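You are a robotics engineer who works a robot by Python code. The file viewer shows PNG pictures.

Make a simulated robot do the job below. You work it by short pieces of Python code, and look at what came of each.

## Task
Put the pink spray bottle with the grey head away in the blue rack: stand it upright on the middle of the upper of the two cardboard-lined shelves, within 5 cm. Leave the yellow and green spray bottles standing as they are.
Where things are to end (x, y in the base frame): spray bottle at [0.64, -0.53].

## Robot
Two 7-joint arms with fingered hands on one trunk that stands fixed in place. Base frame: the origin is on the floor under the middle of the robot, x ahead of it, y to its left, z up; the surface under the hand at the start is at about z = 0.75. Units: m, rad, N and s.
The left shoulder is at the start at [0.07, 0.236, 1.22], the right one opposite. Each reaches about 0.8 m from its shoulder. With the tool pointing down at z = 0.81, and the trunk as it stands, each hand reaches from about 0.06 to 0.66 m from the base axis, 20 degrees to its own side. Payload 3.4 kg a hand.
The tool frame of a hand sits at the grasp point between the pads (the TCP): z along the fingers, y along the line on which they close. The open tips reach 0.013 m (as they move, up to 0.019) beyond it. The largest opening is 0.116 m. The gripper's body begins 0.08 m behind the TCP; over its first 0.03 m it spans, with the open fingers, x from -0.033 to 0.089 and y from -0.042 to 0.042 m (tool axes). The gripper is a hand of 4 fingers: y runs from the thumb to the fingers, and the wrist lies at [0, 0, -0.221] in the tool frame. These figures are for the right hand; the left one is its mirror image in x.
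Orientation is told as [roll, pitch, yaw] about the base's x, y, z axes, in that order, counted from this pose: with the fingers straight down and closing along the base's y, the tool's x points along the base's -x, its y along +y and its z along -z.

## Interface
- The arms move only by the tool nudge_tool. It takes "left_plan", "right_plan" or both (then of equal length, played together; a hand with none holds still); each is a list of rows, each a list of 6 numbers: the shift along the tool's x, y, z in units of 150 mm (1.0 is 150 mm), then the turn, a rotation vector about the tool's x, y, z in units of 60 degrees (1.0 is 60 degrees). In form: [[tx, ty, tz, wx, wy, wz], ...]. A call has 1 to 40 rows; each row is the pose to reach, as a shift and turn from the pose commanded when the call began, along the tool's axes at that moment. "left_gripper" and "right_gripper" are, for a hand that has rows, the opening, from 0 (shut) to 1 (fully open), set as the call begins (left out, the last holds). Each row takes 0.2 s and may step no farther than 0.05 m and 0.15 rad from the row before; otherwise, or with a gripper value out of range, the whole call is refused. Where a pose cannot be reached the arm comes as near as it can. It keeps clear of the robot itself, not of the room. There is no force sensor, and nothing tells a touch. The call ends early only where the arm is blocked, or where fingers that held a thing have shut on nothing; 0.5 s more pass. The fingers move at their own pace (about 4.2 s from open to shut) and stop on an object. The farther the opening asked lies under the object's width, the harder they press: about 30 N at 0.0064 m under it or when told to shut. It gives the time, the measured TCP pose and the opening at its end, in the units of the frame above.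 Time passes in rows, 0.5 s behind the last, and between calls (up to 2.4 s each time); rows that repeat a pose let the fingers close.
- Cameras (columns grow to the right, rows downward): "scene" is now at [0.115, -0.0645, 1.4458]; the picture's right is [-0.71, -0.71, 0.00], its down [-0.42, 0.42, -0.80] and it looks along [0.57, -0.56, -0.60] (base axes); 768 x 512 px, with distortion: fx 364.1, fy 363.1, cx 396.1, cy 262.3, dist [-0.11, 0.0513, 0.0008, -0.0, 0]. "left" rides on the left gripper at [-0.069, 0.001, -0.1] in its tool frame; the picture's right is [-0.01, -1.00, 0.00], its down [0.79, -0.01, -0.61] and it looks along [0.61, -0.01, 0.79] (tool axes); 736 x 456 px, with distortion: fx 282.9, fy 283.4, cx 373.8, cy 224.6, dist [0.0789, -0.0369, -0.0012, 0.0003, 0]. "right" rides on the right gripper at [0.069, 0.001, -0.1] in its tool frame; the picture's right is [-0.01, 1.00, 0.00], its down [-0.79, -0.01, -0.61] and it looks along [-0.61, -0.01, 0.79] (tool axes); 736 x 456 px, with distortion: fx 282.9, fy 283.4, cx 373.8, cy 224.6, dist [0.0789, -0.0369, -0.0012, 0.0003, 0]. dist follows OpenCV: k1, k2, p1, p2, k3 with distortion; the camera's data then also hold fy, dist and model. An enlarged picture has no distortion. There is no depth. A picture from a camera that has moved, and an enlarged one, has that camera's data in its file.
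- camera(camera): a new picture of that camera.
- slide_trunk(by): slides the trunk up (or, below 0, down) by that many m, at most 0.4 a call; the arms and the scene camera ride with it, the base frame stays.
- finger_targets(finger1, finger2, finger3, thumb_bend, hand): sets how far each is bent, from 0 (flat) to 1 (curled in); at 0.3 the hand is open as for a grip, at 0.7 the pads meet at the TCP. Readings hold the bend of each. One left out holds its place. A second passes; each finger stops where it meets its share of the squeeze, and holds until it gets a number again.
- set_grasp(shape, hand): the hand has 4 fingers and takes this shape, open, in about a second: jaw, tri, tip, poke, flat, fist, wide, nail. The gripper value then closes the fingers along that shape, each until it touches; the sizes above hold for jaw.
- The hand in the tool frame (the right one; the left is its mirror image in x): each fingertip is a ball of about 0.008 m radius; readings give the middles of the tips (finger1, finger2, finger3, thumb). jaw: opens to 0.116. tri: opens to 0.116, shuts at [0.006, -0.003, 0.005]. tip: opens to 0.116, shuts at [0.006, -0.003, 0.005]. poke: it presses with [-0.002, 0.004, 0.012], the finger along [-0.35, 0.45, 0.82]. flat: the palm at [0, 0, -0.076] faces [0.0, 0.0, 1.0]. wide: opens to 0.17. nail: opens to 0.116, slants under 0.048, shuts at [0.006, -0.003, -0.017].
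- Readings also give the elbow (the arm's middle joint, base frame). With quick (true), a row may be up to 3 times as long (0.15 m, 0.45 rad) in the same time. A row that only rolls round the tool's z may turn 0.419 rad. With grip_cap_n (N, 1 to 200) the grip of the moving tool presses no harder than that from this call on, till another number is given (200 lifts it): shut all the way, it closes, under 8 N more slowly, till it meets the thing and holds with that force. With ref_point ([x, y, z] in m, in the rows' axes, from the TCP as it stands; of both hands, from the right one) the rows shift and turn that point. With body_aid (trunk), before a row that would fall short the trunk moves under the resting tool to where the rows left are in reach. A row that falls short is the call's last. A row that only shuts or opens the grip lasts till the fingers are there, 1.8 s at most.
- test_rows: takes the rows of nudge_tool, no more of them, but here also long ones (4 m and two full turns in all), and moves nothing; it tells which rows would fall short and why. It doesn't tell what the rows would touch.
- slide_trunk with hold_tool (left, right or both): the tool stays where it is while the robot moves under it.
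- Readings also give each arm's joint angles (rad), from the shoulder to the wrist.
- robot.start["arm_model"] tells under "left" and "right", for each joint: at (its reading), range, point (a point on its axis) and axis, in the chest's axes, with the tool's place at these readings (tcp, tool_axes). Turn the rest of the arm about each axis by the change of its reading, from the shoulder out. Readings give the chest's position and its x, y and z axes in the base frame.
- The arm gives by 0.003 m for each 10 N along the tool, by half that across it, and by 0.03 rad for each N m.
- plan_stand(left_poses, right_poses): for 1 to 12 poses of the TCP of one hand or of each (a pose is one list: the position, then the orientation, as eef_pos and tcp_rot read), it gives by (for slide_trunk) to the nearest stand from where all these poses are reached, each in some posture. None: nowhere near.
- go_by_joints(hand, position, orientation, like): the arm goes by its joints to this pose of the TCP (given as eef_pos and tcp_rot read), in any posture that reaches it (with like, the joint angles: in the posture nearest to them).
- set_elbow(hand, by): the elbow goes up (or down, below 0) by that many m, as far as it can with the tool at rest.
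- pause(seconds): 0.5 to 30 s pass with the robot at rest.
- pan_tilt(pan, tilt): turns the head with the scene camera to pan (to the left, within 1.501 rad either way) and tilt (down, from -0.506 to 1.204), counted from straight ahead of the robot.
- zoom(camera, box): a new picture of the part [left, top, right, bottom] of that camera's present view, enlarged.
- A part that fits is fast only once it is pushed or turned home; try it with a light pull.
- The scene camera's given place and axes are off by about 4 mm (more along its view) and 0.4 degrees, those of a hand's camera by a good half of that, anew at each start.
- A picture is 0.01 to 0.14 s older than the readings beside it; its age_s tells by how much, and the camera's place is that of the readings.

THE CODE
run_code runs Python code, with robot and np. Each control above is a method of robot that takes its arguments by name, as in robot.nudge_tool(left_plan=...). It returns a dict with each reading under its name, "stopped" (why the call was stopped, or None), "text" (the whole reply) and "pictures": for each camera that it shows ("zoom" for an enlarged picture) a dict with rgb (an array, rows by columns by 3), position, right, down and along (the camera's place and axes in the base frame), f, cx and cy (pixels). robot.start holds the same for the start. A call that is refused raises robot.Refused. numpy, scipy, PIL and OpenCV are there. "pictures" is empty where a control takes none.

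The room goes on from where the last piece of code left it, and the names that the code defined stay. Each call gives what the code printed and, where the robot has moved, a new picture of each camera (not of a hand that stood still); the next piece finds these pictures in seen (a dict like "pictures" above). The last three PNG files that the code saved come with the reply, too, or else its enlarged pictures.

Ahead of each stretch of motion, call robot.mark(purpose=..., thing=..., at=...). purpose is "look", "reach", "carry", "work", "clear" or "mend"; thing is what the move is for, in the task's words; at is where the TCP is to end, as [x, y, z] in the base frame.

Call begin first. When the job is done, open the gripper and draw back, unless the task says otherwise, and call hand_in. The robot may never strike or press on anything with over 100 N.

Request:
begin()

```text
The code runs in /workdir/runs/start0.
clock: 0.0
left_eef_pos: [0.4097, -0.0492, 1.3523]
left_tcp_rot: [0.0, 0.003, 0.003]
left_width: 0.1158
left_shape: jaw
left_bend: [0.3, 0.3, 0.3, 0.3]
left_fingertips: [[-0.019, 0.0659, 0.0048], [0.0191, 0.0662, 0.0053], [0.019, -0.0659, 0.0053], [-0.0187, -0.0659, 0.005]]
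left_joint angles: [2.501, -0.201, -1.878, 0.649, -0.613, 2.007, -0.644]
left_elbow: [0.2346, 0.1551, 1.4242]
right_eef_pos: [0.3109, -0.3816, 1.3053]
right_tcp_rot: [0.002, 0.002, -0.001]
right_width: 0.1156
right_shape: jaw
right_bend: [0.3, 0.3, 0.3, 0.3]
right_fingertips: [[0.0198, 0.0659, 0.0054], [-0.019, 0.0656, 0.005], [-0.0188, -0.0659, 0.0051], [0.0191, -0.0658, 0.0048]]
right_joint angles: [0.33, 2.283, 0.206, 1.751, -0.744, 1.925, 1.859]
right_elbow: [0.0371, -0.4371, 1.4011]
trunk travel left (down, up): [-0.727, 0.213]
chest position: [0.0018, -0.0023, 1.2199]
chest axes: [[1.0, 0.0002, -0.0018], [-0.0002, 1.0, 0.0017], [0.0018, -0.0017, 1.0]]
head pan, tilt: [-0.784, 0.641]
at 0 s; pictures: scene, right, left
```

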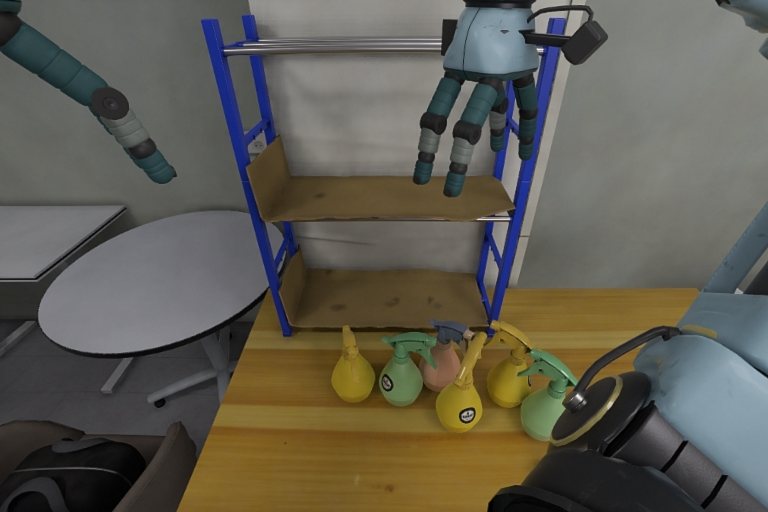

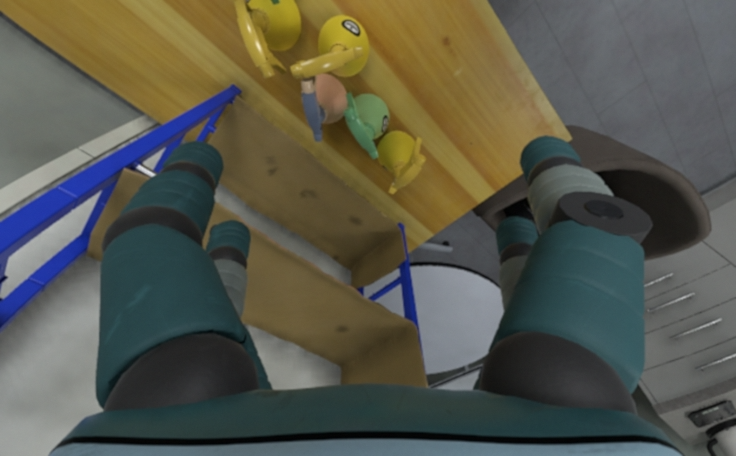

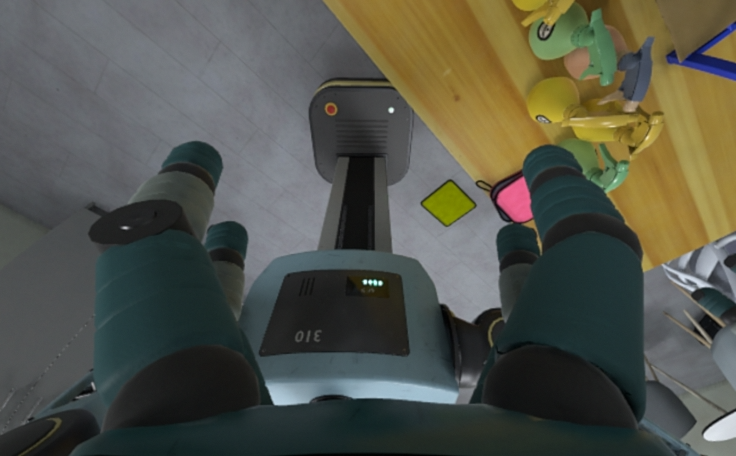

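```python
import json
print(robot.start.keys())
print(robot.start['arm_model'])
for k,v in robot.start['pictures'].items():
    print(k,{a:b for a,b in v.items() if a!='rgb'})
z1=robot.zoom(camera='scene',box=[320,290,600,460])
z2=robot.zoom(camera='right',box=[220,0,440,200])
z3=robot.zoom(camera='left',box=[500,0,736,200])
for z in (z1,z2,z3):
    print({a:b for a,b in z['pictures']['zoom'].items() if a!='rgb'}, z['pictures']['zoom']['rgb'].shape)
```

```text
dict_keys(['stopped', 'text', 'clock', 'left_eef_pos', 'left_tcp_rot', 'left_width', 'left_shape', 'left_bend', 'left_fingertips', 'left_joint angles', 'left_elbow', 'right_eef_pos', 'right_tcp_rot', 'right_width', 'right_shape', 'right_bend', 'right_fingertips', 'right_joint angles', 'right_elbow', 'trunk travel left (down, up)', 'chest position', 'chest axes', 'head pan, tilt', 'pictures', 'arm_model'])
{'left': {'at': [2.50053, -0.20036, -1.87867, 0.64926, -0.61279, 2.00765, -0.64403], 'range': [[-1.15192, 2.96706], [-0.40143, 2.56563], [-2.56563, 2.56563], [0.03491, 2.51327], [-2.86234, 2.86234], [-2.00713, 2.00713], [-3.00197, 3.00197]], 'point': [[0.0679, 0.1712, -0.0001], [0.0679, 0.2381, -0.0002], [0.1158, 0.2219, 0.0644], [0.2315, 0.1573, 0.2055], [0.2915, 0.105, 0.2681], [0.4039, -0.0441, 0.3561], [0.404, -0.0443, 0.3011]], 'axis': [[0.0, -1.0, 0.0017], [-0.8025, 0.001, 0.5966], [-0.5847, 0.1977, -0.7868], [0.8008, 0.2962, -0.5206], [-0.5443, 0.7225, -0.4263], [0.7988, 0.6016, -0.0005], [-0.0017, 0.0031, 1.0]], 'slides': [False, False, False, False, False, False, False], 'tcp': [0.4042, -0.0448, 0.1347], 'tool_axes': [[-1.0, -0.0015, -0.0017], [-0.0015, 1.0, -0.0031], [0.0017, -0.0031, -1.0]]}, 'right': {'at': [0.33057, 2.28289, 0.20595, 1.74987, -0.74368, 1.92423, 1.85825], 'range': [[-1.15192, 2.96706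], [-0.40143, 2.56563], [-2.56563, 2.56563], [0.03491, 2.51327], [-2.86234, 2.86234], [-2.00713, 2.00713], [-3.00197, 3.00197]], 'point': [[0.0679, -0.1671, 0.0005], [0.0679, -0.234, 0.0006], [0.0504, -0.2961, 0.0514], [0.0346, -0.4369, 0.1832], [0.1204, -0.4316, 0.2368], [0.3059, -0.3766, 0.3086], [0.306, -0.3767, 0.2536]], 'axis': [[0.0, -1.0, 0.0017], [-0.9453, -0.0005, -0.3262], [-0.2132, -0.7559, 0.619], [-0.435, 0.6407, 0.6327], [0.8988, 0.2669, 0.3477], [-0.2837, 0.9589, -0.0028], [0.0024, -0.0022, -1.0]], 'slides': [False, False, False, False, False, False, False], 'tcp': [0.3064, -0.3771, 0.0872], 'tool_axes': [[-1.0, -0.0001, -0.0024], [-0.0001, 1.0, -0.0022], [0.0024, -0.0022, -1.0]]}}
scene {'position': array([ 0.115 , -0.0645,  1.4458]), 'right': array([-0.7057, -0.7085,  0.    ]), 'down': array([-0.4248,  0.423 , -0.8004]), 'along': array([ 0.5671, -0.5648, -0.5995]), 'f': 364.1, 'cx': 396.1, 'cy': 262.3, 'fy': 363.1, 'dist': array([-0.11  ,  0.0513,  0.0008, -0.    ,  0.    ]), 'model': 'radial', 'age_s': 0.035}
right {'position': array([ 0.2404, -0.3821,  1.4039]), 'right': array([ 8.1e-03,  1.0e+00, -9.0e-04]), 'down': array([ 0.7958, -0.0059,  0.6055]), 'along': array([ 0.6055, -0.0056, -0.7959]), 'f': 282.9, 'cx': 373.8, 'cy': 224.6, 'fy': 283.4, 'dist': array([ 0.0789, -0.0369, -0.0012,  0.0003,  0.    ]), 'model': 'radial', 'age_s': 0.044}
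left {'position': array([ 0.478 , -0.0483,  1.4524]), 'right': array([ 0.0129, -0.9999, -0.0018]), 'down': array([-0.7941, -0.0114,  0.6076]), 'along': array([-0.6076, -0.0064, -0.7942]), 'f': 282.9, 'cx': 373.8, 'cy': 224.6, 'fy': 283.4, 'dist': array([ 0.0789, -0.0369, -0.0012,  0.0003,  0.    ]), 'model': 'radial', 'age_s': 0.023}
{'position': array([ 0.115 , -0.0645,  1.4458]), 'right': array([-0.7057, -0.7085,  0.    ]), 'down': array([-0.4248,  0.423 , -0.8004]), 'along': array([ 0.5671, -0.5648, -0.5995]), 'f': 953.8, 'cx': 205.8, 'cy': -53.6, 'age_s': 0.035} (512, 768, 3)
{'position': array([ 0.2404, -0.3821,  1.4039]), 'right': array([ 8.1e-03,  1.0e+00, -9.0e-04]), 'down': array([ 0.7958, -0.0059,  0.6055]), 'along': array([ 0.6055, -0.0056, -0.7959]), 'f': 668.6, 'cx': 468.3, 'cy': 510.9, 'age_s': 0.044} (454, 736, 3)
{'position': array([ 0.478 , -0.0483,  1.4524]), 'right': array([ 0.0129, -0.9999, -0.0018]), 'down': array([-0.7941, -0.0114,  0.6076]), 'along': array([-0.6076, -0.0064, -0.7942]), 'f': 633.0, 'cx': -177.9, 'cy': 506.4, 'age_s': 0.023} (454, 736, 3)
at 0 s; pictures: 002_zoom.png, 003_zoom.png, 004_zoom.png
```

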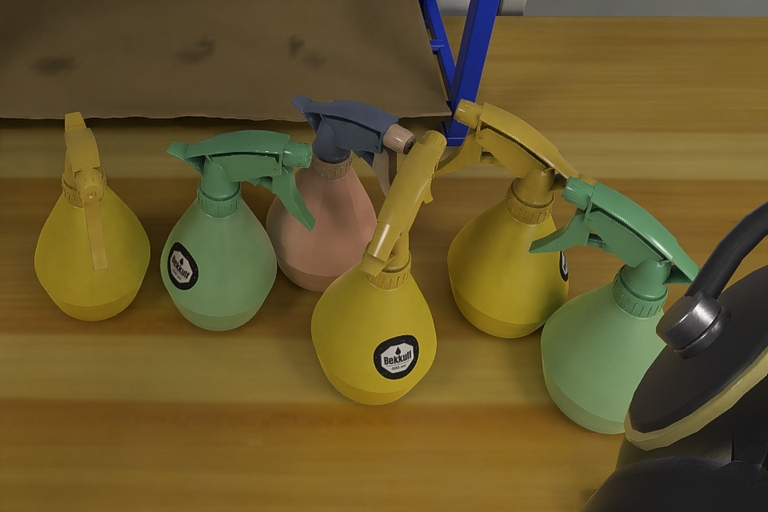

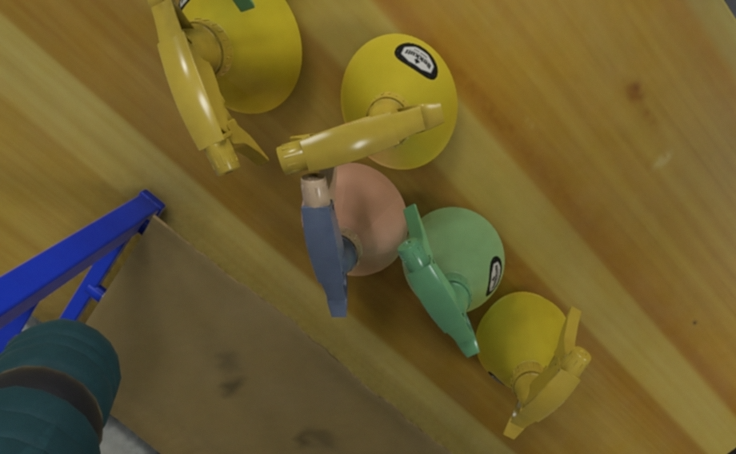

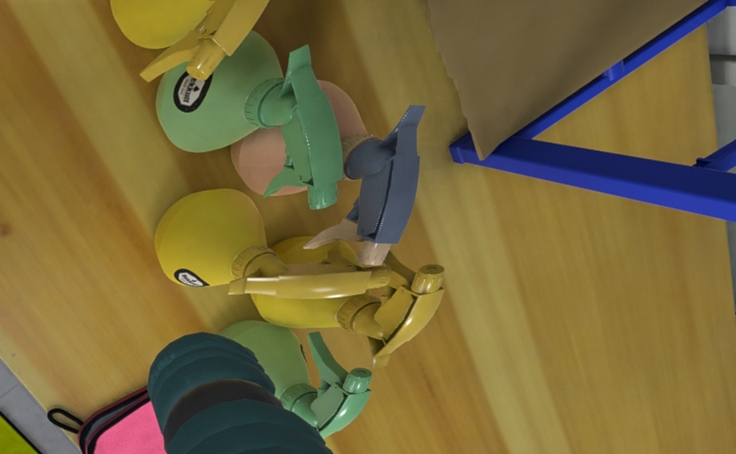

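```python
import cv2
from PIL import Image
from scipy.spatial.transform import Rotation as Rot
def ray(p,u,v):
    if 'dist' in p and p.get('dist') is not None:
        K=np.array([[p['f'],0,p['cx']],[0,p.get('fy',p['f']),p['cy']],[0,0,1]])
        x,y=cv2.undistortPoints(np.array([[[u,v]]],float),K,np.array(p['dist'],float))[0,0]
    else:
        x=(u-p['cx'])/p['f'];y=(v-p['cy'])/p['f']
    d=x*np.array(p['right'])+y*np.array(p['down'])+np.array(p['along'])
    return np.array(p['position']),d/np.linalg.norm(d)
def tri(*obs):
    A=np.zeros((3,3));b=np.zeros(3);rs=[]
    for p,u,v in obs:
        o,d=ray(p,u,v);M=np.eye(3)-np.outer(d,d);A+=M;b+=M@o;rs.append((o,M))
    X=np.linalg.solve(A,b)
    return X.round(4),[round(float(np.linalg.norm(M@(X-o))),4) for o,M in rs]
def onz(p,u,v,z):
    o,d=ray(p,u,v);return (o+d*(z-o[2])/d[2]).round(4)
def proj(p,X):
    X=np.atleast_2d(X)-p['position']
    c=np.stack([X@p['right'],X@p['down'],X@p['along']],1)
    if p.get('dist') is not None:
        K=np.array([[p['f'],0,p['cx']],[0,p.get('fy',p['f']),p['cy']],[0,0,1]])
        return cv2.projectPoints(c,np.zeros(3),np.zeros(3),K,np.array(p['dist'],float))[0][:,0]
    return np.stack([c[:,0]/c[:,2]*p['f']+p['cx'],c[:,1]/c[:,2]*p['f']+p['cy']],1)
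S1,R1,L1=[z['pictures']['zoom'] for z in (z1,z2,z3)]
S0,R0,L0=[robot.start['pictures'][k] for k in ('scene','right','left')]
print('pink nozzle',tri((S1,408,143),(R1,314,178),(L1,373,262)))
print('pink tail',tri((S1,297,99),(R1,339,315),(L1,417,106)))
print('green nozzle',tri((S1,310,155),(R1,410,243),(L1,322,207)))
print('green tail',tri((S1,170,148),(R1,471,352),(L1,300,48)))
print('yel nozzle',tri((S1,436,137),(R1,281,158),(L1,388,277)))
print('yel tail',tri((S1,369,270),(R1,441,113),(L1,231,287)))
print('yel2 nozzle',tri((S1,461,111),(R1,227,170),(L1,431,271)))
print('rack foot',tri((S1,455,143),(R1,155,203),(L1,455,152)))
za=robot.zoom(camera='scene',box=[180,0,600,350]);S2=za['pictures']['zoom']
zb=robot.zoom(camera='right',box=[0,70,460,400]);R2=zb['pictures']['zoom']
zc=robot.zoom(camera='scene',box=[400,305,510,400]);S3=zc['pictures']['zoom']
```

```text
pink nozzle (array([ 0.332 , -0.4817,  0.9384]), [0.002, 0.0036, 0.0021])
pink tail (array([ 0.4337, -0.4837,  0.9048]), [0.002, 0.0029, 0.0011])
green nozzle (array([ 0.3718, -0.4227,  0.9397]), [0.0024, 0.0034, 0.0012])
green tail (array([ 0.4669, -0.3818,  0.9032]), [0.0034, 0.0043, 0.0014])
yel nozzle (array([ 0.3208, -0.5003,  0.9385]), [0.0026, 0.0039, 0.0017])
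yel tail (array([ 0.3004, -0.4008,  0.9053]), [0.002, 0.0032, 0.0013])
yel2 nozzle (array([ 0.3255, -0.5368,  0.9344]), [0.0009, 0.0014, 0.0005])
rack foot (array([ 0.3847, -0.6706,  0.746 ]), [0.0005, 0.0003, 0.0006])
at 0 s; pictures: 005_zoom.png, 006_zoom.png, 007_zoom.png
```

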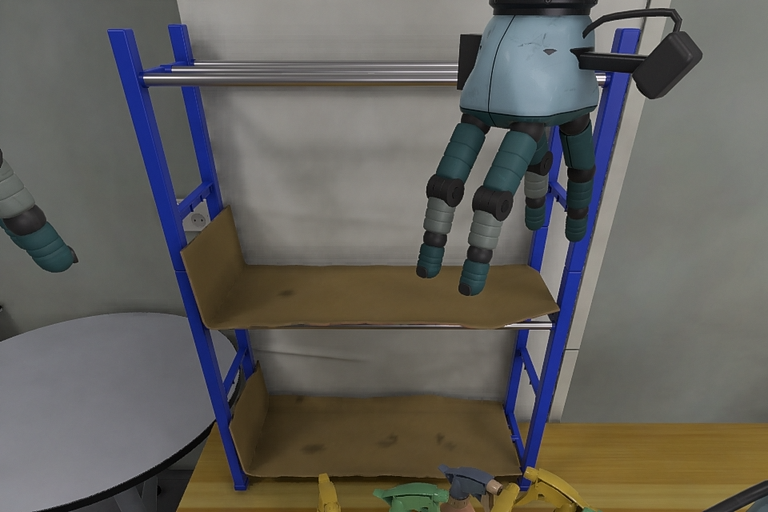

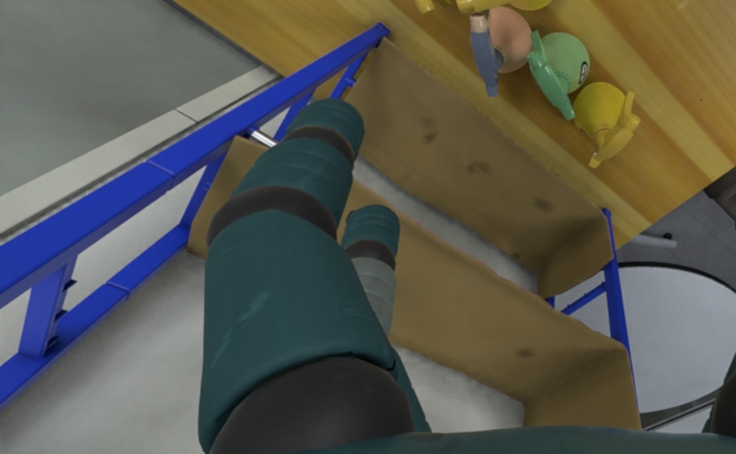

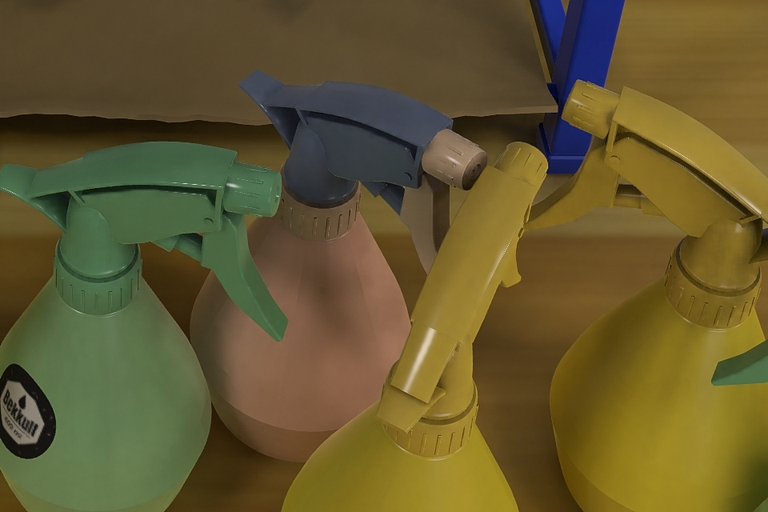

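```python
print('FL foot',tri((S2,241,489),(R2,607,211)),onz(S2,241,489,0.746))
print('FR foot',onz(S3,563,172,0.746))
print('FR joint',tri((S2,574,271),(R2,165,172)))
print('upper shelf FL corner',tri((S2,208,327),(R2,625,349)))
print('upper shelf BL corner',tri((S2,245,265),(R2,524,402)))
print('upper stain',tri((S2,287,293),(R2,525,353)))
print('lower stain',tri((S2,313,448),(R2,543,204)))
print('lower stain2',tri((S2,388,440),(R2,478,168)))
print('upper shelf BR corner',tri((S2,529,265),(R2,188,250)))
print('upper shelf FR corner',tri((S2,559,310),(R2,236,136)))
zd=robot.zoom(camera='right',box=[275,40,395,160]);R3=zd['pictures']['zoom']
ze=robot.zoom(camera='left',box=[550,10,690,150]);L3=ze['pictures']['zoom']
zf=robot.zoom(camera='scene',box=[230,120,550,260]);S4=zf['pictures']['zoom']
```

```text
FL foot (array([ 0.7434, -0.3047,  0.7502]), [0.0024, 0.0024]) [ 0.7504 -0.3061  0.746 ]
FR foot [ 0.384 -0.668  0.746]
FR joint (array([ 0.379 , -0.6568,  1.1771]), [0.0006, 0.0006])
upper shelf FL corner (array([ 0.7176, -0.3084,  1.0952]), [0.0029, 0.0029])
upper shelf BL corner (array([ 0.867 , -0.4582,  1.0934]), [0.0036, 0.0036])
upper stain (array([ 0.7264, -0.4458,  1.0952]), [0.003, 0.003])
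lower stain (array([ 0.6892, -0.4338,  0.8004]), [0.0041, 0.0041])
lower stain2 (array([ 0.6073, -0.5463,  0.801 ]), [0.0038, 0.0038])
upper shelf BR corner (array([ 0.5097, -0.7716,  1.1114]), [0.001, 0.001])
upper shelf FR corner (array([ 0.3792, -0.6423,  1.1258]), [0.002, 0.002])
at 0 s; pictures: 008_zoom.png, 009_zoom.png, 010_zoom.png
```

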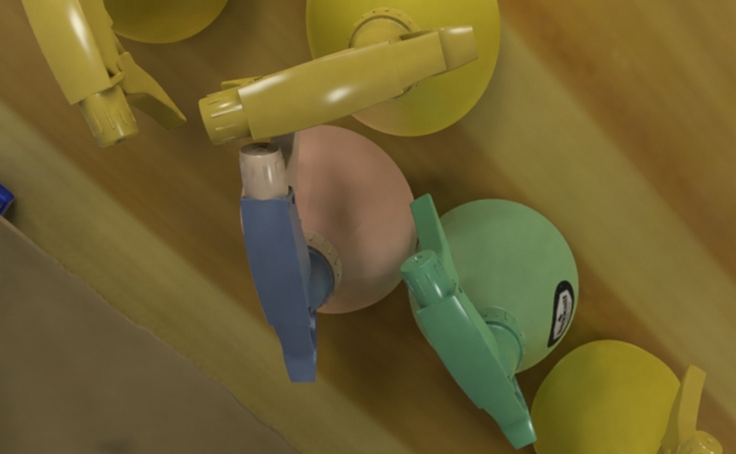

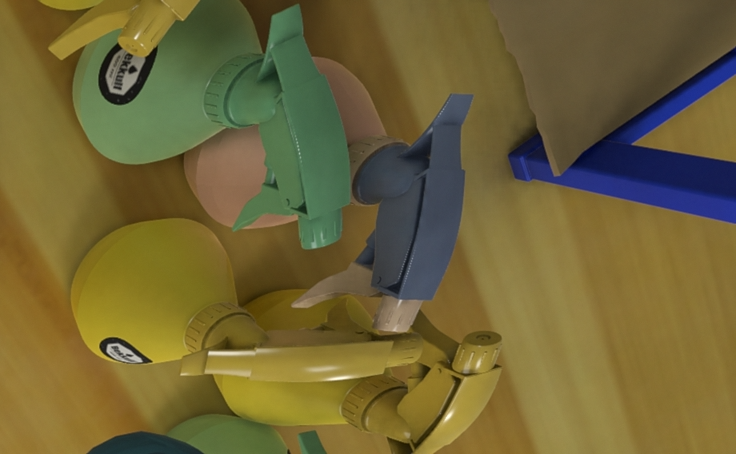

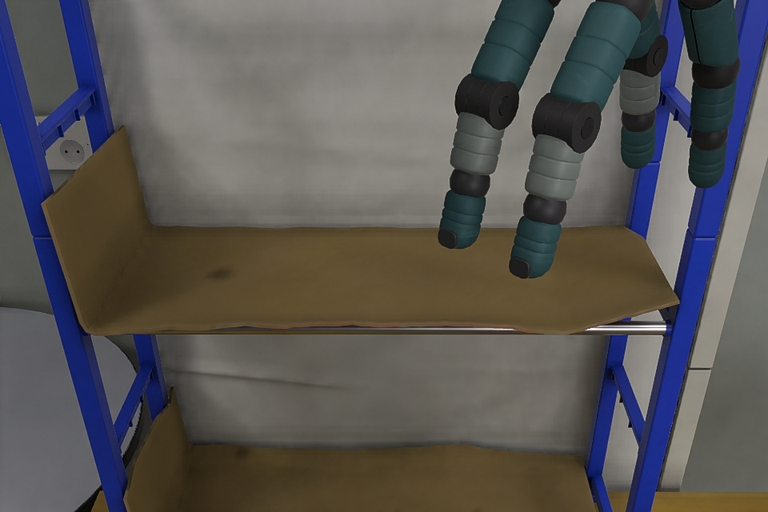

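```python
N=np.array([1,-1,0])/2**.5;T=np.array([1,1,0])/2**.5
def onplane(p,u,v,n,c):
    o,d=ray(p,u,v);return (o+d*(c-o@n)/(d@n)).round(4)
def nt(X): return (round(float(X@N),4),round(float(X@T),4),float(X[2]))
print('cover front +y',tri((S3,421,148),(R3,287,198),(L3,397,298)))
print('cover front -y',tri((S3,452,120),(R3,243,199),(L3,433,299)))
print('tail +y',tri((S3,240,82),(R3,315,381),(L3,449,94)))
print('tail -y',tri((S3,257,69),(R3,291,381),(L3,473,95)))
print('body bottom front',tri((S3,419,187),(L3,372,286)))
print('pivot',tri((S3,410,177),(L3,380,281)))
Y=np.array([0,1.,0])
for nm,uv,y in [('nozzle',(476,169),-0.482),('cover fr',(421,148),-0.471),('cover mid',(360,122),-0.471),('cover rear',(300,109),-0.471),('cover rear2',(270,107),-0.473),('bot front',(419,187),-0.473),('bot rear',(345,178),-0.473),('ringL',(282,205),-0.482),('ringR',(360,207),-0.482),('trig tip',(430,272),-0.482),('stem top',(308,130),-0.474)]:
    print(nm,onplane(S3,*uv,Y,y))
for c in (0.73,0.74,0.75):
    print('top bar',nt(onplane(S2,300,81,N,c)),nt(onplane(S2,300,86,N,c)),'mid bar',nt(onplane(S4,630,328,N,c)))
print('table edge',[nt(onz(L0,u,v,0.746)) for u,v in [(322,0),(400,98),(490,195)]],[nt(onz(R0,u,v,0.746)) for u,v in [(490,0),(570,138),(420,245)]],onz(R0,570,138,0.746))
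print('pouch',onz(L0,478,184,0.75),onz(L0,510,195,0.77))
# body outlines
for nm,p,pts in [('pink',R3,[(330,125),(380,145),(412,200),(400,282),(340,312),(240,215)]),('green',R3,[(495,199),(550,220),(578,280),(550,350),(440,220)])]:
    for z in (0.78,0.79,0.80):
        P=np.array([onz(p,u,v,z)[:2] for u,v in pts])
        A=np.c_[2*P,np.ones(len(P))];s=np.linalg.lstsq(A,(P**2).sum(1),rcond=None)[0]
        print(nm,z,s[:2].round(4),np.sqrt(s[2]+s[:2]@s[:2]).round(4))
zg=robot.zoom(camera='scene',box=[390,0,630,210]);S5=zg['pictures']['zoom']
zh=robot.zoom(camera='scene',box=[190,0,330,90]);S6=zh['pictures']['zoom']
```

```text
cover front +y (array([ 0.3479, -0.4731,  0.9416]), [0.0022, 0.0032, 0.0011])
cover front -y (array([ 0.3478, -0.4903,  0.9431]), [0.0018, 0.0032, 0.0015])
tail +y (array([ 0.4345, -0.4777,  0.9063]), [0.0026, 0.003, 0.0011])
tail -y (array([ 0.4343, -0.4886,  0.9065]), [0.0025, 0.0031, 0.0007])
body bottom front (array([ 0.3495, -0.4747,  0.9205]), [0.0001, 0.0001])
pivot (array([ 0.353 , -0.4738,  0.9243]), [0.0004, 0.0004])
nozzle [ 0.3325 -0.482   0.9379]
cover fr [ 0.349  -0.471   0.9444]
cover mid [ 0.3752 -0.471   0.9375]
cover rear [ 0.4019 -0.471   0.9242]
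cover rear2 [ 0.4172 -0.473   0.9122]
bot front [ 0.3485 -0.473   0.9228]
bot rear [ 0.3798 -0.473   0.9023]
ringL [ 0.4135 -0.482   0.8516]
ringR [ 0.3773 -0.482   0.8806]
trig tip [ 0.3432 -0.482   0.8723]
stem top [ 0.3994 -0.474   0.9124]
top bar (0.73, 0.1328, 1.3872) (0.7299, 0.1333, 1.3827) mid bar (0.73, -0.1522, 1.0988)
top bar (0.74, 0.1344, 1.3862) (0.7401, 0.1349, 1.3817) mid bar (0.74, -0.1552, 1.093)
top bar (0.75, 0.136, 1.3852) (0.75, 0.1365, 1.3806) mid bar (0.75, -0.1583, 1.0873)
table edge [(0.2997, 0.3737, 0.746), (0.2947, 0.1392, 0.746), (0.3079, -0.2386, 0.746)] [(0.2956, 0.0466, 0.746), (0.3012, 0.3975, 0.746), (0.7536, 0.4073, 0.746)] [0.494  0.0681 0.746 ]
pouch [ 0.0868 -0.3424  0.75  ] [ 0.064  -0.4292  0.77  ]
pink 0.78 [ 0.3933 -0.4842] 0.0469
pink 0.79 [ 0.3909 -0.4825] 0.0461
pink 0.8 [ 0.3884 -0.4809] 0.0454
green 0.78 [ 0.4282 -0.3968] 0.0457
green 0.79 [ 0.4252 -0.3965] 0.045
green 0.8 [ 0.4222 -0.3963] 0.0443
at 0 s; pictures: 011_zoom.png, 012_zoom.png
```

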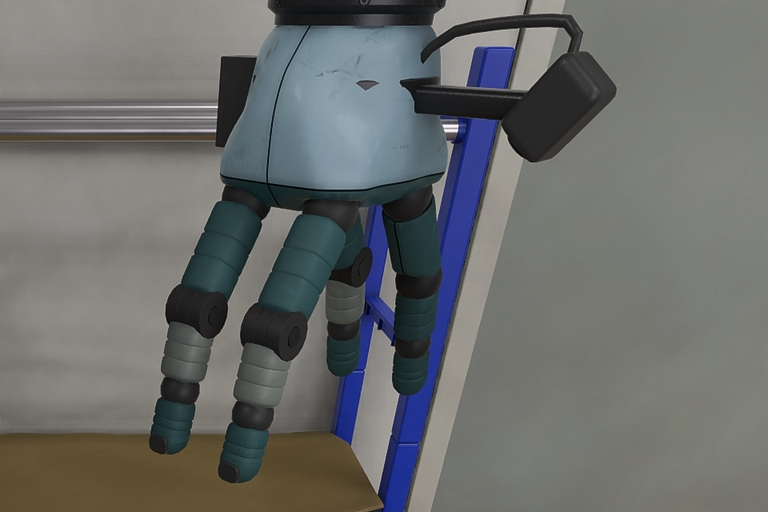

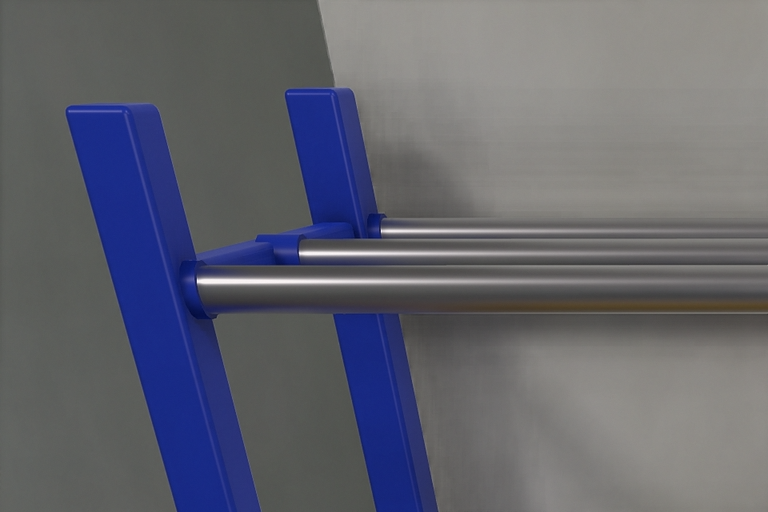

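```python
R0m=np.diag([-1.,1,-1])
def Rrpy(r,p,y): return Rot.from_euler('xyz',[r,p,y]).as_matrix()@R0m
def Rdeg(p,y,r=0): return Rrpy(*np.radians([r,p,y]))
st=robot.start
cmd=[np.array(st['right_eef_pos'],float),Rrpy(*st['right_tcp_rot'])]
def rows_of(poses):
    p0,Rc=cmd
    return [list(map(float,np.r_[Rc.T@(np.array(p)-p0)/0.15,Rot.from_matrix(Rc.T@R).as_rotvec()/np.radians(60)])) for p,R in poses]
# hand camera box in tool frame
for uv in [(616,92),(585,53),(535,162),(503,125),(575,17)]:
    X=onplane(S5,*uv,Y,-0.3816);print('cam box',(cmd[1].T@(X-cmd[0])).round(3))
Xx=np.array([1.,0,0])
for uv in [(330,208),(274,332),(253,415),(240,465)]:
    X=onplane(S5,*uv,Xx,0.3109-0.019);print('finger',(cmd[1].T@(X-cmd[0])).round(3))
print('yel3 nozzle',tri((S1,93,194),(R1,583,355),(L1,199,73)),'trig',tri((S1,100,267),(R1,575,309),(L1,145,78)))
print('yel3 body',onz(R1,524,339,0.79),'yel1 body',onz(R1,400,101,0.79),'yel2',onz(S1,508,272,0.79),'green2',onz(S1,605,360,0.79))
for P,psi in [((0.41,-0.17),10),((0.44,-0.14),10)]:
    f=np.array([np.cos(np.radians(psi)),np.sin(np.radians(psi)),0]);P3=np.array([*P,0])
    poses=[([0.387,-0.4825,0.98],Rdeg(12,0)),([0.375,-0.4825,0.925],Rdeg(12,0)),([0.383,-0.492,1.15],Rdeg(12,0)),([0.36,-0.35,1.15],Rdeg(12,70)),([0.38,-0.22,1.05],Rdeg(12,140)),(P3+0.017*f+[0,0,0.925],Rdeg(12,180+psi)),(P3-0.03*f+[0,0,0.87],Rdeg(50,180+psi)),(P3+[0,0,0.795],Rdeg(76,180+psi)),([0.44,-0.23,1.0],Rdeg(76,175)),([0.5,-0.39,1.17],Rdeg(76,150)),([0.64,-0.53,1.145],Rdeg(76,140))]
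    t=robot.test_rows(right_plan=rows_of(poses));print(t['text'])
```

```text
cam box [ 0.094  0.    -0.122]
cam box [ 0.082  0.    -0.132]
cam box [ 0.076  0.    -0.102]
cam box [ 0.062  0.    -0.112]
cam box [ 0.076  0.    -0.14 ]
finger [ 0.019  0.03  -0.085]
finger [ 0.019  0.056 -0.047]
finger [ 0.019  0.063 -0.017]
finger [0.019 0.068 0.003]
yel3 nozzle (array([ 0.4531, -0.2989,  0.9379]), [0.002, 0.0029, 0.0019]) trig (array([ 0.4466, -0.2952,  0.8654]), [0.004, 0.0044, 0.0007])
yel3 body [ 0.4994 -0.331   0.79  ] yel1 body [ 0.3018 -0.4369  0.79  ] yel2 [ 0.2642 -0.5491  0.79  ] green2 [ 0.1756 -0.5342  0.79  ]
right hand would fall short: row 6, 7, 8, 9, 10 (row 6: joint 2, 7 at its end (1 is at the shoulder); short by 0.062 m and 2.321 rad; another posture of the arm reaches the last pose; with body_aid the robot looks for a place from which the rows are in reach)
right fingertips at the last pose, as now bent (base frame): [[0.604, -0.585, 1.163], [0.597, -0.579, 1.127], [0.682, -0.478, 1.127], [0.689, -0.484, 1.163]]
right hand would fall short: row 6, 7, 8, 9, 10 (row 6: joint 2, 7 at its end (1 is at the shoulder); short by 0.075 m and 2.356 rad; another posture of the arm reaches the last pose; with body_aid the robot looks for a place from which the rows are in reach)
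right fingertips at the last pose, as now bent (base frame): [[0.604, -0.585, 1.163], [0.597, -0.579, 1.127], [0.682, -0.478, 1.127], [0.689, -0.484, 1.163]]
at 0 s; pictures: scene
```

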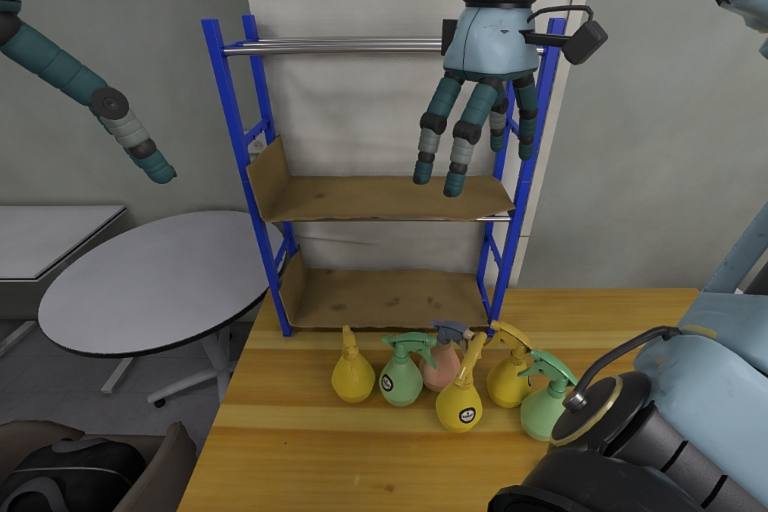

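```python
def rows_of(poses):
    p0,Rc=cmd;out=[];prev=np.zeros(3)
    for p,R in poses:
        w=Rot.from_matrix(Rc.T@R).as_rotvec();a=np.linalg.norm(w)
        if a>1e-6:
            w2=w*(a-2*np.pi)/a
            if np.linalg.norm(w2-prev)<np.linalg.norm(w-prev): w=w2
        prev=w
        out.append(list(map(float,np.r_[Rc.T@(np.array(p)-p0)/0.15,w/np.radians(60)])))
    return out
am=st['arm_model']['right'];q0=np.array(am['at']);PT=np.array(am['point']);AX=np.array(am['axis']);AX/=np.linalg.norm(AX,axis=1)[:,None];RG=np.array(am['range'])
Cp=np.array(st['chest position']);CR=np.array(st['chest axes']).T
def fk(q,dz=0):
    R=np.eye(3);t=np.zeros(3);pts=[];axs=[]
    for i in range(7):
        pts.append(R@PT[i]+t);axs.append(R@AX[i])
        Ri=Rot.from_rotvec(AX[i]*(q[i]-q0[i])).as_matrix()
        t=t+R@(PT[i]-Ri@PT[i]);R=R@Ri
    o=Cp+[0,0,dz]
    return CR@(R@np.array(am['tcp'])+t)+o,CR@R@np.array(am['tool_axes']).T,np.array(pts)@CR.T+o,np.array(axs)@CR.T
print(fk(q0)[0],fk(q0)[2].round(3))
def ik(q,p,R,dz=0):
    q=q.copy()
    for it in range(200):
        pp,RR,pts,axs=fk(q,dz)
        e=np.r_[np.array(p)-pp,Rot.from_matrix(R@RR.T).as_rotvec()]
        if np.linalg.norm(e)<1e-4:break
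        J=np.r_[np.cross(axs,pp-pts).T,axs.T]
        dq=J.T@np.linalg.solve(J@J.T+1e-4*np.eye(6),e);dq*=min(1,0.05/np.abs(dq).max())
        q=np.clip(q+dq,RG[:,0],RG[:,1])
    return q,np.linalg.norm(e)
for P,psi in [((0.41,-0.17),10),((0.44,-0.14),10)]:
    f=np.array([np.cos(np.radians(psi)),np.sin(np.radians(psi)),0]);P3=np.array([*P,0])
    poses=[([0.387,-0.4825,0.98],Rdeg(12,0)),([0.375,-0.4825,0.925],Rdeg(12,0)),([0.383,-0.492,1.15],Rdeg(12,0)),([0.36,-0.35,1.15],Rdeg(12,70)),([0.38,-0.22,1.05],Rdeg(12,140)),(P3+0.017*f+[0,0,0.925],Rdeg(12,180+psi)),(P3-0.03*f+[0,0,0.87],Rdeg(50,180+psi)),(P3+[0,0,0.795],Rdeg(76,180+psi)),([0.44,-0.23,1.0],Rdeg(76,175)),([0.5,-0.39,1.17],Rdeg(76,150)),([0.64,-0.53,1.145],Rdeg(76,140))]
    t=robot.test_rows(right_plan=rows_of(poses));print(t['text'])
    q=q0
    for p,R in poses:
        q,e=ik(q,p,R);F=fk(q);print(q.round(2),round(e,4),'elbow',F[2][3].round(2),'wrist',F[2][5].round(2))
print(t.keys())
```

```text
[ 0.30843238 -0.37948696  1.30590741] [[ 0.07  -0.169  1.22 ]
 [ 0.07  -0.236  1.22 ]
 [ 0.052 -0.298  1.271]
 [ 0.037 -0.44   1.402]
 [ 0.123 -0.434  1.456]
 [ 0.308 -0.379  1.527]
 [ 0.308 -0.379  1.472]]
right hand would fall short: row 7, 8, 9, 10, 11 (row 7: joint 1, 5 at its end (1 is at the shoulder); short by 0.025 m and 0.332 rad; another posture of the arm reaches the last pose; with body_aid the robot looks for a place from which the rows are in reach)
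right fingertips at the last pose, as now bent (base frame): [[0.604, -0.585, 1.163], [0.597, -0.579, 1.127], [0.682, -0.478, 1.127], [0.689, -0.484, 1.163]]
[-0.5   1.97  0.13  1.62 -1.19  1.39  1.67] 0.0 elbow [ 0.15 -0.49  1.3 ] wrist [ 0.43 -0.48  1.2 ]
[-0.63  1.95  0.13  1.64 -1.23  1.25  1.69] 0.0 elbow [ 0.15 -0.49  1.29] wrist [ 0.42 -0.48  1.14]
[-0.19  2.1   0.16  1.48 -1.04  1.77  1.58] 0.0 elbow [ 0.13 -0.47  1.36] wrist [ 0.43 -0.49  1.37]
[-0.13  2.11  0.41  2.06 -1.11  1.7   0.97] 0.0 elbow [ 0.12 -0.47  1.37] wrist [ 0.38 -0.31  1.37]
[-0.54  2.29  0.67  2.33 -1.33  1.22  0.29] 0.0 elbow [ 0.19 -0.43  1.37] wrist [ 0.34 -0.19  1.27]
[-0.98  2.48  0.65  2.14 -1.67  0.81 -0.37] 0.0 elbow [ 0.27 -0.39  1.33] wrist [ 0.38 -0.18  1.14]
[-1.15  2.57  0.26  2.51 -2.86  1.4   1.05] 0.5071 elbow [ 0.29 -0.38  1.29] wrist [ 0.23 -0.21  1.04]
[-1.15  2.57  0.14  2.19 -2.86  2.01  2.01] 1.3143 elbow [ 0.29 -0.38  1.29] wrist [ 0.3  -0.27  1.01]
[-1.09  2.57  0.21  2.51 -2.86  1.82  1.2 ] 0.4991 elbow [ 0.29 -0.38  1.3 ] wrist [ 0.23 -0.22  1.05]
[-0.13  2.51 -0.07  2.46 -2.67  1.13  0.79] 0.0 elbow [ 0.13 -0.4   1.43] wrist [ 0.31 -0.28  1.22]
[-0.66  2.49  0.05  1.65 -2.62  0.83  0.72] 0.0 elbow [ 0.23 -0.4   1.38] wrist [ 0.48 -0.39  1.2 ]
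right hand would fall short: row 7, 8, 9, 10, 11 (row 7: joint 1, 2 at its end (1 is at the shoulder); short by 0.029 m and 0.367 rad; another posture of the arm reaches the last pose; with body_aid the robot looks for a place from which the rows are in reach)
right fingertips at the last pose, as now bent (base frame): [[0.604, -0.585, 1.163], [0.597, -0.579, 1.127], [0.682, -0.478, 1.127], [0.689, -0.484, 1.163]]
[-0.5   1.97  0.13  1.62 -1.19  1.39  1.67] 0.0 elbow [ 0.15 -0.49  1.3 ] wrist [ 0.43 -0.48  1.2 ]
[-0.63  1.95  0.13  1.64 -1.23  1.25  1.69] 0.0 elbow [ 0.15 -0.49  1.29] wrist [ 0.42 -0.48  1.14]
[-0.19  2.1   0.16  1.48 -1.04  1.77  1.58] 0.0 elbow [ 0.13 -0.47  1.36] wrist [ 0.43 -0.49  1.37]
[-0.13  2.11  0.41  2.06 -1.11  1.7   0.97] 0.0 elbow [ 0.12 -0.47  1.37] wrist [ 0.38 -0.31  1.37]
[-0.54  2.29  0.67  2.33 -1.33  1.22  0.29] 0.0 elbow [ 0.19 -0.43  1.37] wrist [ 0.34 -0.19  1.27]
[-1.1   2.57  0.78  1.99 -1.61  0.86 -0.41] 0.0001 elbow [ 0.29 -0.37  1.31] wrist [ 0.41 -0.15  1.14]
[-1.15  2.57  0.4   2.4  -2.86  1.3   0.95] 0.4055 elbow [ 0.3  -0.38  1.29] wrist [ 0.27 -0.19  1.05]
[-1.15  2.57  0.2   2.16 -2.86  2.01  1.89] 1.2896 elbow [ 0.29 -0.38  1.29] wrist [ 0.32 -0.26  1.01]
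[-1.09  2.57  0.21  2.51 -2.86  1.82  1.2 ] 0.4991 elbow [ 0.29 -0.38  1.3 ] wrist [ 0.23 -0.22  1.05]
[-0.13  2.51 -0.07  2.46 -2.67  1.13  0.79] 0.0 elbow [ 0.13 -0.4   1.43] wrist [ 0.31 -0.28  1.22]
[-0.66  2.49  0.05  1.65 -2.62  0.83  0.72] 0.0 elbow [ 0.23 -0.4   1.38] wrist [ 0.48 -0.39  1.2 ]
dict_keys(['stopped', 'text', 'right hand would fall short', 'right fingertips at the last pose, as now bent (base frame)', 'pictures'])
at 0 s; pictures: scene
```

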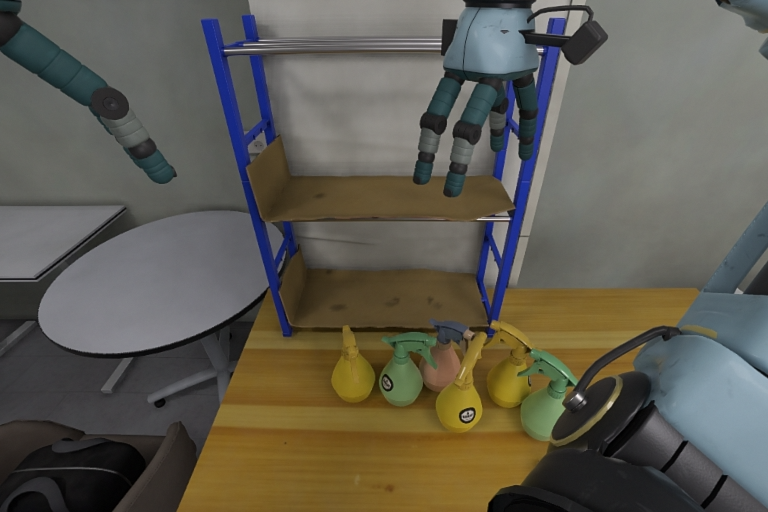

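```python
from scipy.optimize import least_squares
def swivel(q,dz=0):
    _,_,pts,_=fk(q,dz);s,e,w=pts[1],pts[3],pts[5]
    a=(w-s)/np.linalg.norm(w-s);u=np.cross(a,[0,0,1.]);u/=np.linalg.norm(u);v=np.cross(u,a)
    return np.arctan2((e-s)@v,(e-s)@u)
def iks(q,p,R,sw,dz=0):
    def f(q):
        pp,RR,_,_=fk(q,dz);return np.r_[(np.array(p)-pp)*3,Rot.from_matrix(R@RR.T).as_rotvec(),0.5*(swivel(q,dz)-sw)]
    s=least_squares(f,q);return s.x,s.cost
print('start swivel',np.degrees(swivel(q0)))
P,psi=(0.43,-0.15),15
f=np.array([np.cos(np.radians(psi)),np.sin(np.radians(psi)),0]);P3=np.array([*P,0])
keys={'pick':([0.375,-0.4825,0.925],Rdeg(12,0)),'lift':([0.383,-0.492,1.15],Rdeg(12,0)),'mid':([0.36,-0.35,1.15],Rdeg(12,70)),'set':(P3+0.017*f+[0,0,0.925],Rdeg(12,180+psi)),'arc':(P3-0.03*f+[0,0,0.87],Rdeg(50,180+psi)),'side':(P3+[0,0,0.795],Rdeg(76,180+psi)),'up':([0.47,-0.2,1.0],Rdeg(76,180)),'front':([0.5,-0.39,1.17],Rdeg(76,155)),'shelf':([0.64,-0.53,1.145],Rdeg(76,150))}
qq=q0
for k,(p,R) in keys.items():
    print(k)
    qq,_=iks(qq,p,R,np.radians(-30));q=qq
    for sw in (-60,-45,-30,-15,0,15):
        q,c=iks(q,p,R,np.radians(sw));F=fk(q)
        print('  ',sw,q.round(2),'margin',np.minimum(q-RG[:,0],RG[:,1]-q).min().round(2),'elbow',F[2][3].round(2),round(c,5))
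```

```text
start swivel 18.989869280383793
pick
   -60 [ 0.26  0.65  0.29  1.64 -2.61  2.26  1.33] margin -0.25 elbow [ 0.15 -0.41  1.02] 0.0
   -45 [ 0.2   0.85  0.16  1.64 -2.32  2.14  1.51] margin -0.14 elbow [ 0.13 -0.44  1.05] 0.0
   -30 [ 0.17  1.05  0.02  1.64 -2.07  1.99  1.63] margin 0.01 elbow [ 0.12 -0.47  1.09] 0.0
   -15 [ 0.21  1.25 -0.19  1.64 -1.86  1.83  1.7 ] margin 0.18 elbow [ 0.12 -0.49  1.14] 0.0
   0 [ 0.61  1.43 -0.75  1.64 -1.66  1.65  1.74] margin 0.36 elbow [ 0.12 -0.5   1.18] 0.0
   15 [ 2.13  1.42 -2.44  1.64 -1.47  1.47  1.74] margin 0.13 elbow [ 0.13 -0.5   1.23] 0.0
lift
   -60 [ 0.95  0.91 -0.02  1.48 -2.34  2.66  1.45] margin -0.65 elbow [ 0.22 -0.45  1.15] 0.0
   -45 [ 0.99  1.09 -0.24  1.48 -1.99  2.52  1.63] margin -0.51 elbow [ 0.2  -0.48  1.17] 0.0
   -30 [ 1.19  1.26 -0.61  1.48 -1.73  2.36  1.7 ] margin -0.35 elbow [ 0.17 -0.49  1.21] 0.0
   -15 [ 1.82  1.37 -1.4   1.48 -1.52  2.19  1.71] margin -0.18 elbow [ 0.15 -0.5   1.24] 0.0
   0 [ 2.59  1.31 -2.34  1.48 -1.34  2.02  1.68] margin -0.02 elbow [ 0.13 -0.49  1.29] 0.0
   15 [ 2.89  1.15 -2.81  1.48 -1.16  1.86  1.63] margin -0.24 elbow [ 0.13 -0.48  1.33] 0.0
mid
   -60 [ 0.88  0.64 -0.09  2.06 -2.06  2.84  0.95] margin -0.84 elbow [ 0.26 -0.4   1.1 ] 0.0
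   -45 [ 0.93  0.87 -0.25  2.06 -1.75  2.64  1.13] margin -0.63 elbow [ 0.23 -0.44  1.13] 0.0
   -30 [ 1.08  1.09 -0.49  2.06 -1.57  2.43  1.16] margin -0.42 elbow [ 0.2  -0.47  1.18] 0.0
   -15 [ 1.5   1.27 -1.    2.06 -1.43  2.21  1.14] margin -0.21 elbow [ 0.18 -0.49  1.23] 0.0
   0 [ 2.34  1.3  -1.93  2.06 -1.31  2.    1.09] margin 0.0 elbow [ 0.15 -0.49  1.28] 0.0
   15 [ 2.88  1.14 -2.55  2.06 -1.18  1.8   1.02] margin 0.01 elbow [ 0.13 -0.48  1.34] 0.0
set
   -60 [ 0.41  0.38 -0.5   2.05 -2.62  1.97 -1.14] margin 0.03 elbow [ 0.2  -0.32  0.99] 0.0
   -45 [ 0.55  0.57 -0.68  2.05 -2.41  1.85 -0.96] margin 0.16 elbow [ 0.21 -0.37  1.03] 0.0
   -30 [ 0.76  0.73 -0.93  2.05 -2.22  1.69 -0.81] margin 0.32 elbow [ 0.23 -0.4   1.07] 0.0
   -15 [ 1.06  0.84 -1.26  2.05 -2.07  1.51 -0.69] margin 0.47 elbow [ 0.25 -0.42  1.13] 0.0
   0 [ 1.41  0.87 -1.65  2.05 -1.93  1.32 -0.6 ] margin 0.47 elbow [ 0.27 -0.43  1.19] 0.0
   15 [ 1.75  0.81 -2.02  2.05 -1.8   1.11 -0.54] margin 0.47 elbow [ 0.28 -0.42  1.24] 0.0
arc
   -60 [-0.45  0.6  -0.37  2.38 -3.21  0.91 -1.05] margin -0.35 elbow [-0.01 -0.38  1.  ] 0.0
   -45 [-0.31  0.83 -0.53  2.38 -3.26  0.93 -0.76] margin -0.4 elbow [ 0.03 -0.43  1.03] 0.0
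   -30 [-0.05  1.03 -0.82  2.38 -3.31  0.96 -0.48] margin -0.45 elbow [ 0.08 -0.46  1.06] 0.0
   -15 [ 0.43  1.15 -1.32  2.38 -3.34  1.   -0.2 ] margin -0.48 elbow [ 0.13 -0.47  1.1 ] 0.0
   0 [ 1.05  1.14 -1.95  2.38 -3.35  1.05  0.06] margin -0.49 elbow [ 0.19 -0.47  1.14] 0.0
   15 [ 1.47  0.99 -2.4   2.38 -3.35  1.1   0.32] margin -0.49 elbow [ 0.23 -0.45  1.18] 0.0
side
   -60 [-0.41  0.51 -0.52  1.81 -4.81  0.36  0.41] margin -1.95 elbow [-0.   -0.36  0.98] 0.0
   -45 [-0.25  0.68 -0.76  1.81 -4.63  0.55  0.41] margin -1.77 elbow [ 0.03 -0.39  1.  ] 0.0
   -30 [-0.02  0.81 -1.06  1.81 -4.5   0.74  0.46] margin -1.63 elbow [ 0.08 -0.42  1.01] 0.0
   -15 [ 0.29  0.88 -1.45  1.81 -4.37  0.93  0.53] margin -1.51 elbow [ 0.13 -0.43  1.03] 0.0
   0 [ 0.62  0.86 -1.85  1.81 -4.24  1.11  0.62] margin -1.38 elbow [ 0.18 -0.43  1.05] 0.0
   15 [ 0.9   0.77 -2.21  1.81 -4.11  1.28  0.73] margin -1.25 elbow [ 0.23 -0.41  1.07] 0.0
up
   -60 [-0.34  0.58 -0.34  2.45 -3.67  0.86 -0.65] margin -0.81 elbow [ 0.02 -0.38  0.99] 0.0
   -45 [-0.21  0.82 -0.49  2.45 -3.71  0.98 -0.4 ] margin -0.85 elbow [ 0.05 -0.43  1.02] 0.0
   -30 [ 0.03  1.03 -0.75  2.45 -3.71  1.11 -0.17] margin -0.85 elbow [ 0.1  -0.46  1.06] 0.0
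   -15 [ 0.5   1.17 -1.23  2.45 -3.68  1.23  0.04] margin -0.81 elbow [ 0.14 -0.48  1.11] 0.0
   0 [ 1.16  1.17 -1.9   2.45 -3.62  1.35  0.26] margin -0.76 elbow [ 0.19 -0.48  1.16] 0.0
   15 [ 1.64  1.03 -2.39  2.45 -3.54  1.45  0.47] margin -0.68 elbow [ 0.23 -0.46  1.21] 0.0
front
   -60 [ 0.11  0.56  0.18  2.48 -3.16  1.43 -1.02] margin -0.3 elbow [ 0.12 -0.39  1.  ] 0.0
   -45 [ 0.06  0.81  0.15  2.48 -3.08  1.43 -0.78] margin -0.22 elbow [ 0.11 -0.44  1.04] 0.0
   -30 [-0.01  1.06  0.15  2.48 -3.    1.4  -0.55] margin -0.14 elbow [ 0.1  -0.48  1.09] 0.0
   -15 [-0.13  1.32  0.21  2.48 -2.93  1.36 -0.31] margin -0.07 elbow [ 0.09 -0.5   1.15] 0.0
   0 [-1.64  1.52  1.65  2.48 -2.87  1.31 -0.07] margin -0.48 elbow [ 0.09 -0.51  1.22] 0.0
   15 [-2.98  1.31  2.93  2.48 -2.83  1.24  0.16] margin -1.83 elbow [ 0.09 -0.5   1.29] 0.0
shelf
   -60 [ 0.47  0.65  0.09  1.68 -3.1   0.99 -1.06] margin -0.24 elbow [ 0.19 -0.4   1.04] 0.0
   -45 [ 0.47  0.86 -0.07  1.68 -3.04  0.98 -0.84] margin -0.17 elbow [ 0.18 -0.44  1.07] 0.0
   -30 [ 0.54  1.06 -0.29  1.68 -2.98  0.96 -0.62] margin -0.12 elbow [ 0.17 -0.47  1.11] 0.0
   -15 [ 0.77  1.24 -0.67  1.68 -2.93  0.92 -0.39] margin -0.07 elbow [ 0.16 -0.49  1.16] 0.0
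   0 [ 1.43  1.34 -1.47  1.68 -2.89  0.88 -0.16] margin -0.03 elbow [ 0.16 -0.5   1.21] 0.0
   15 [ 2.18  1.27 -2.37  1.68 -2.86  0.83  0.08] margin 0.0 elbow [ 0.16 -0.49  1.26] 0.0
at 0 s; pictures: none, as the robot has not moved
```

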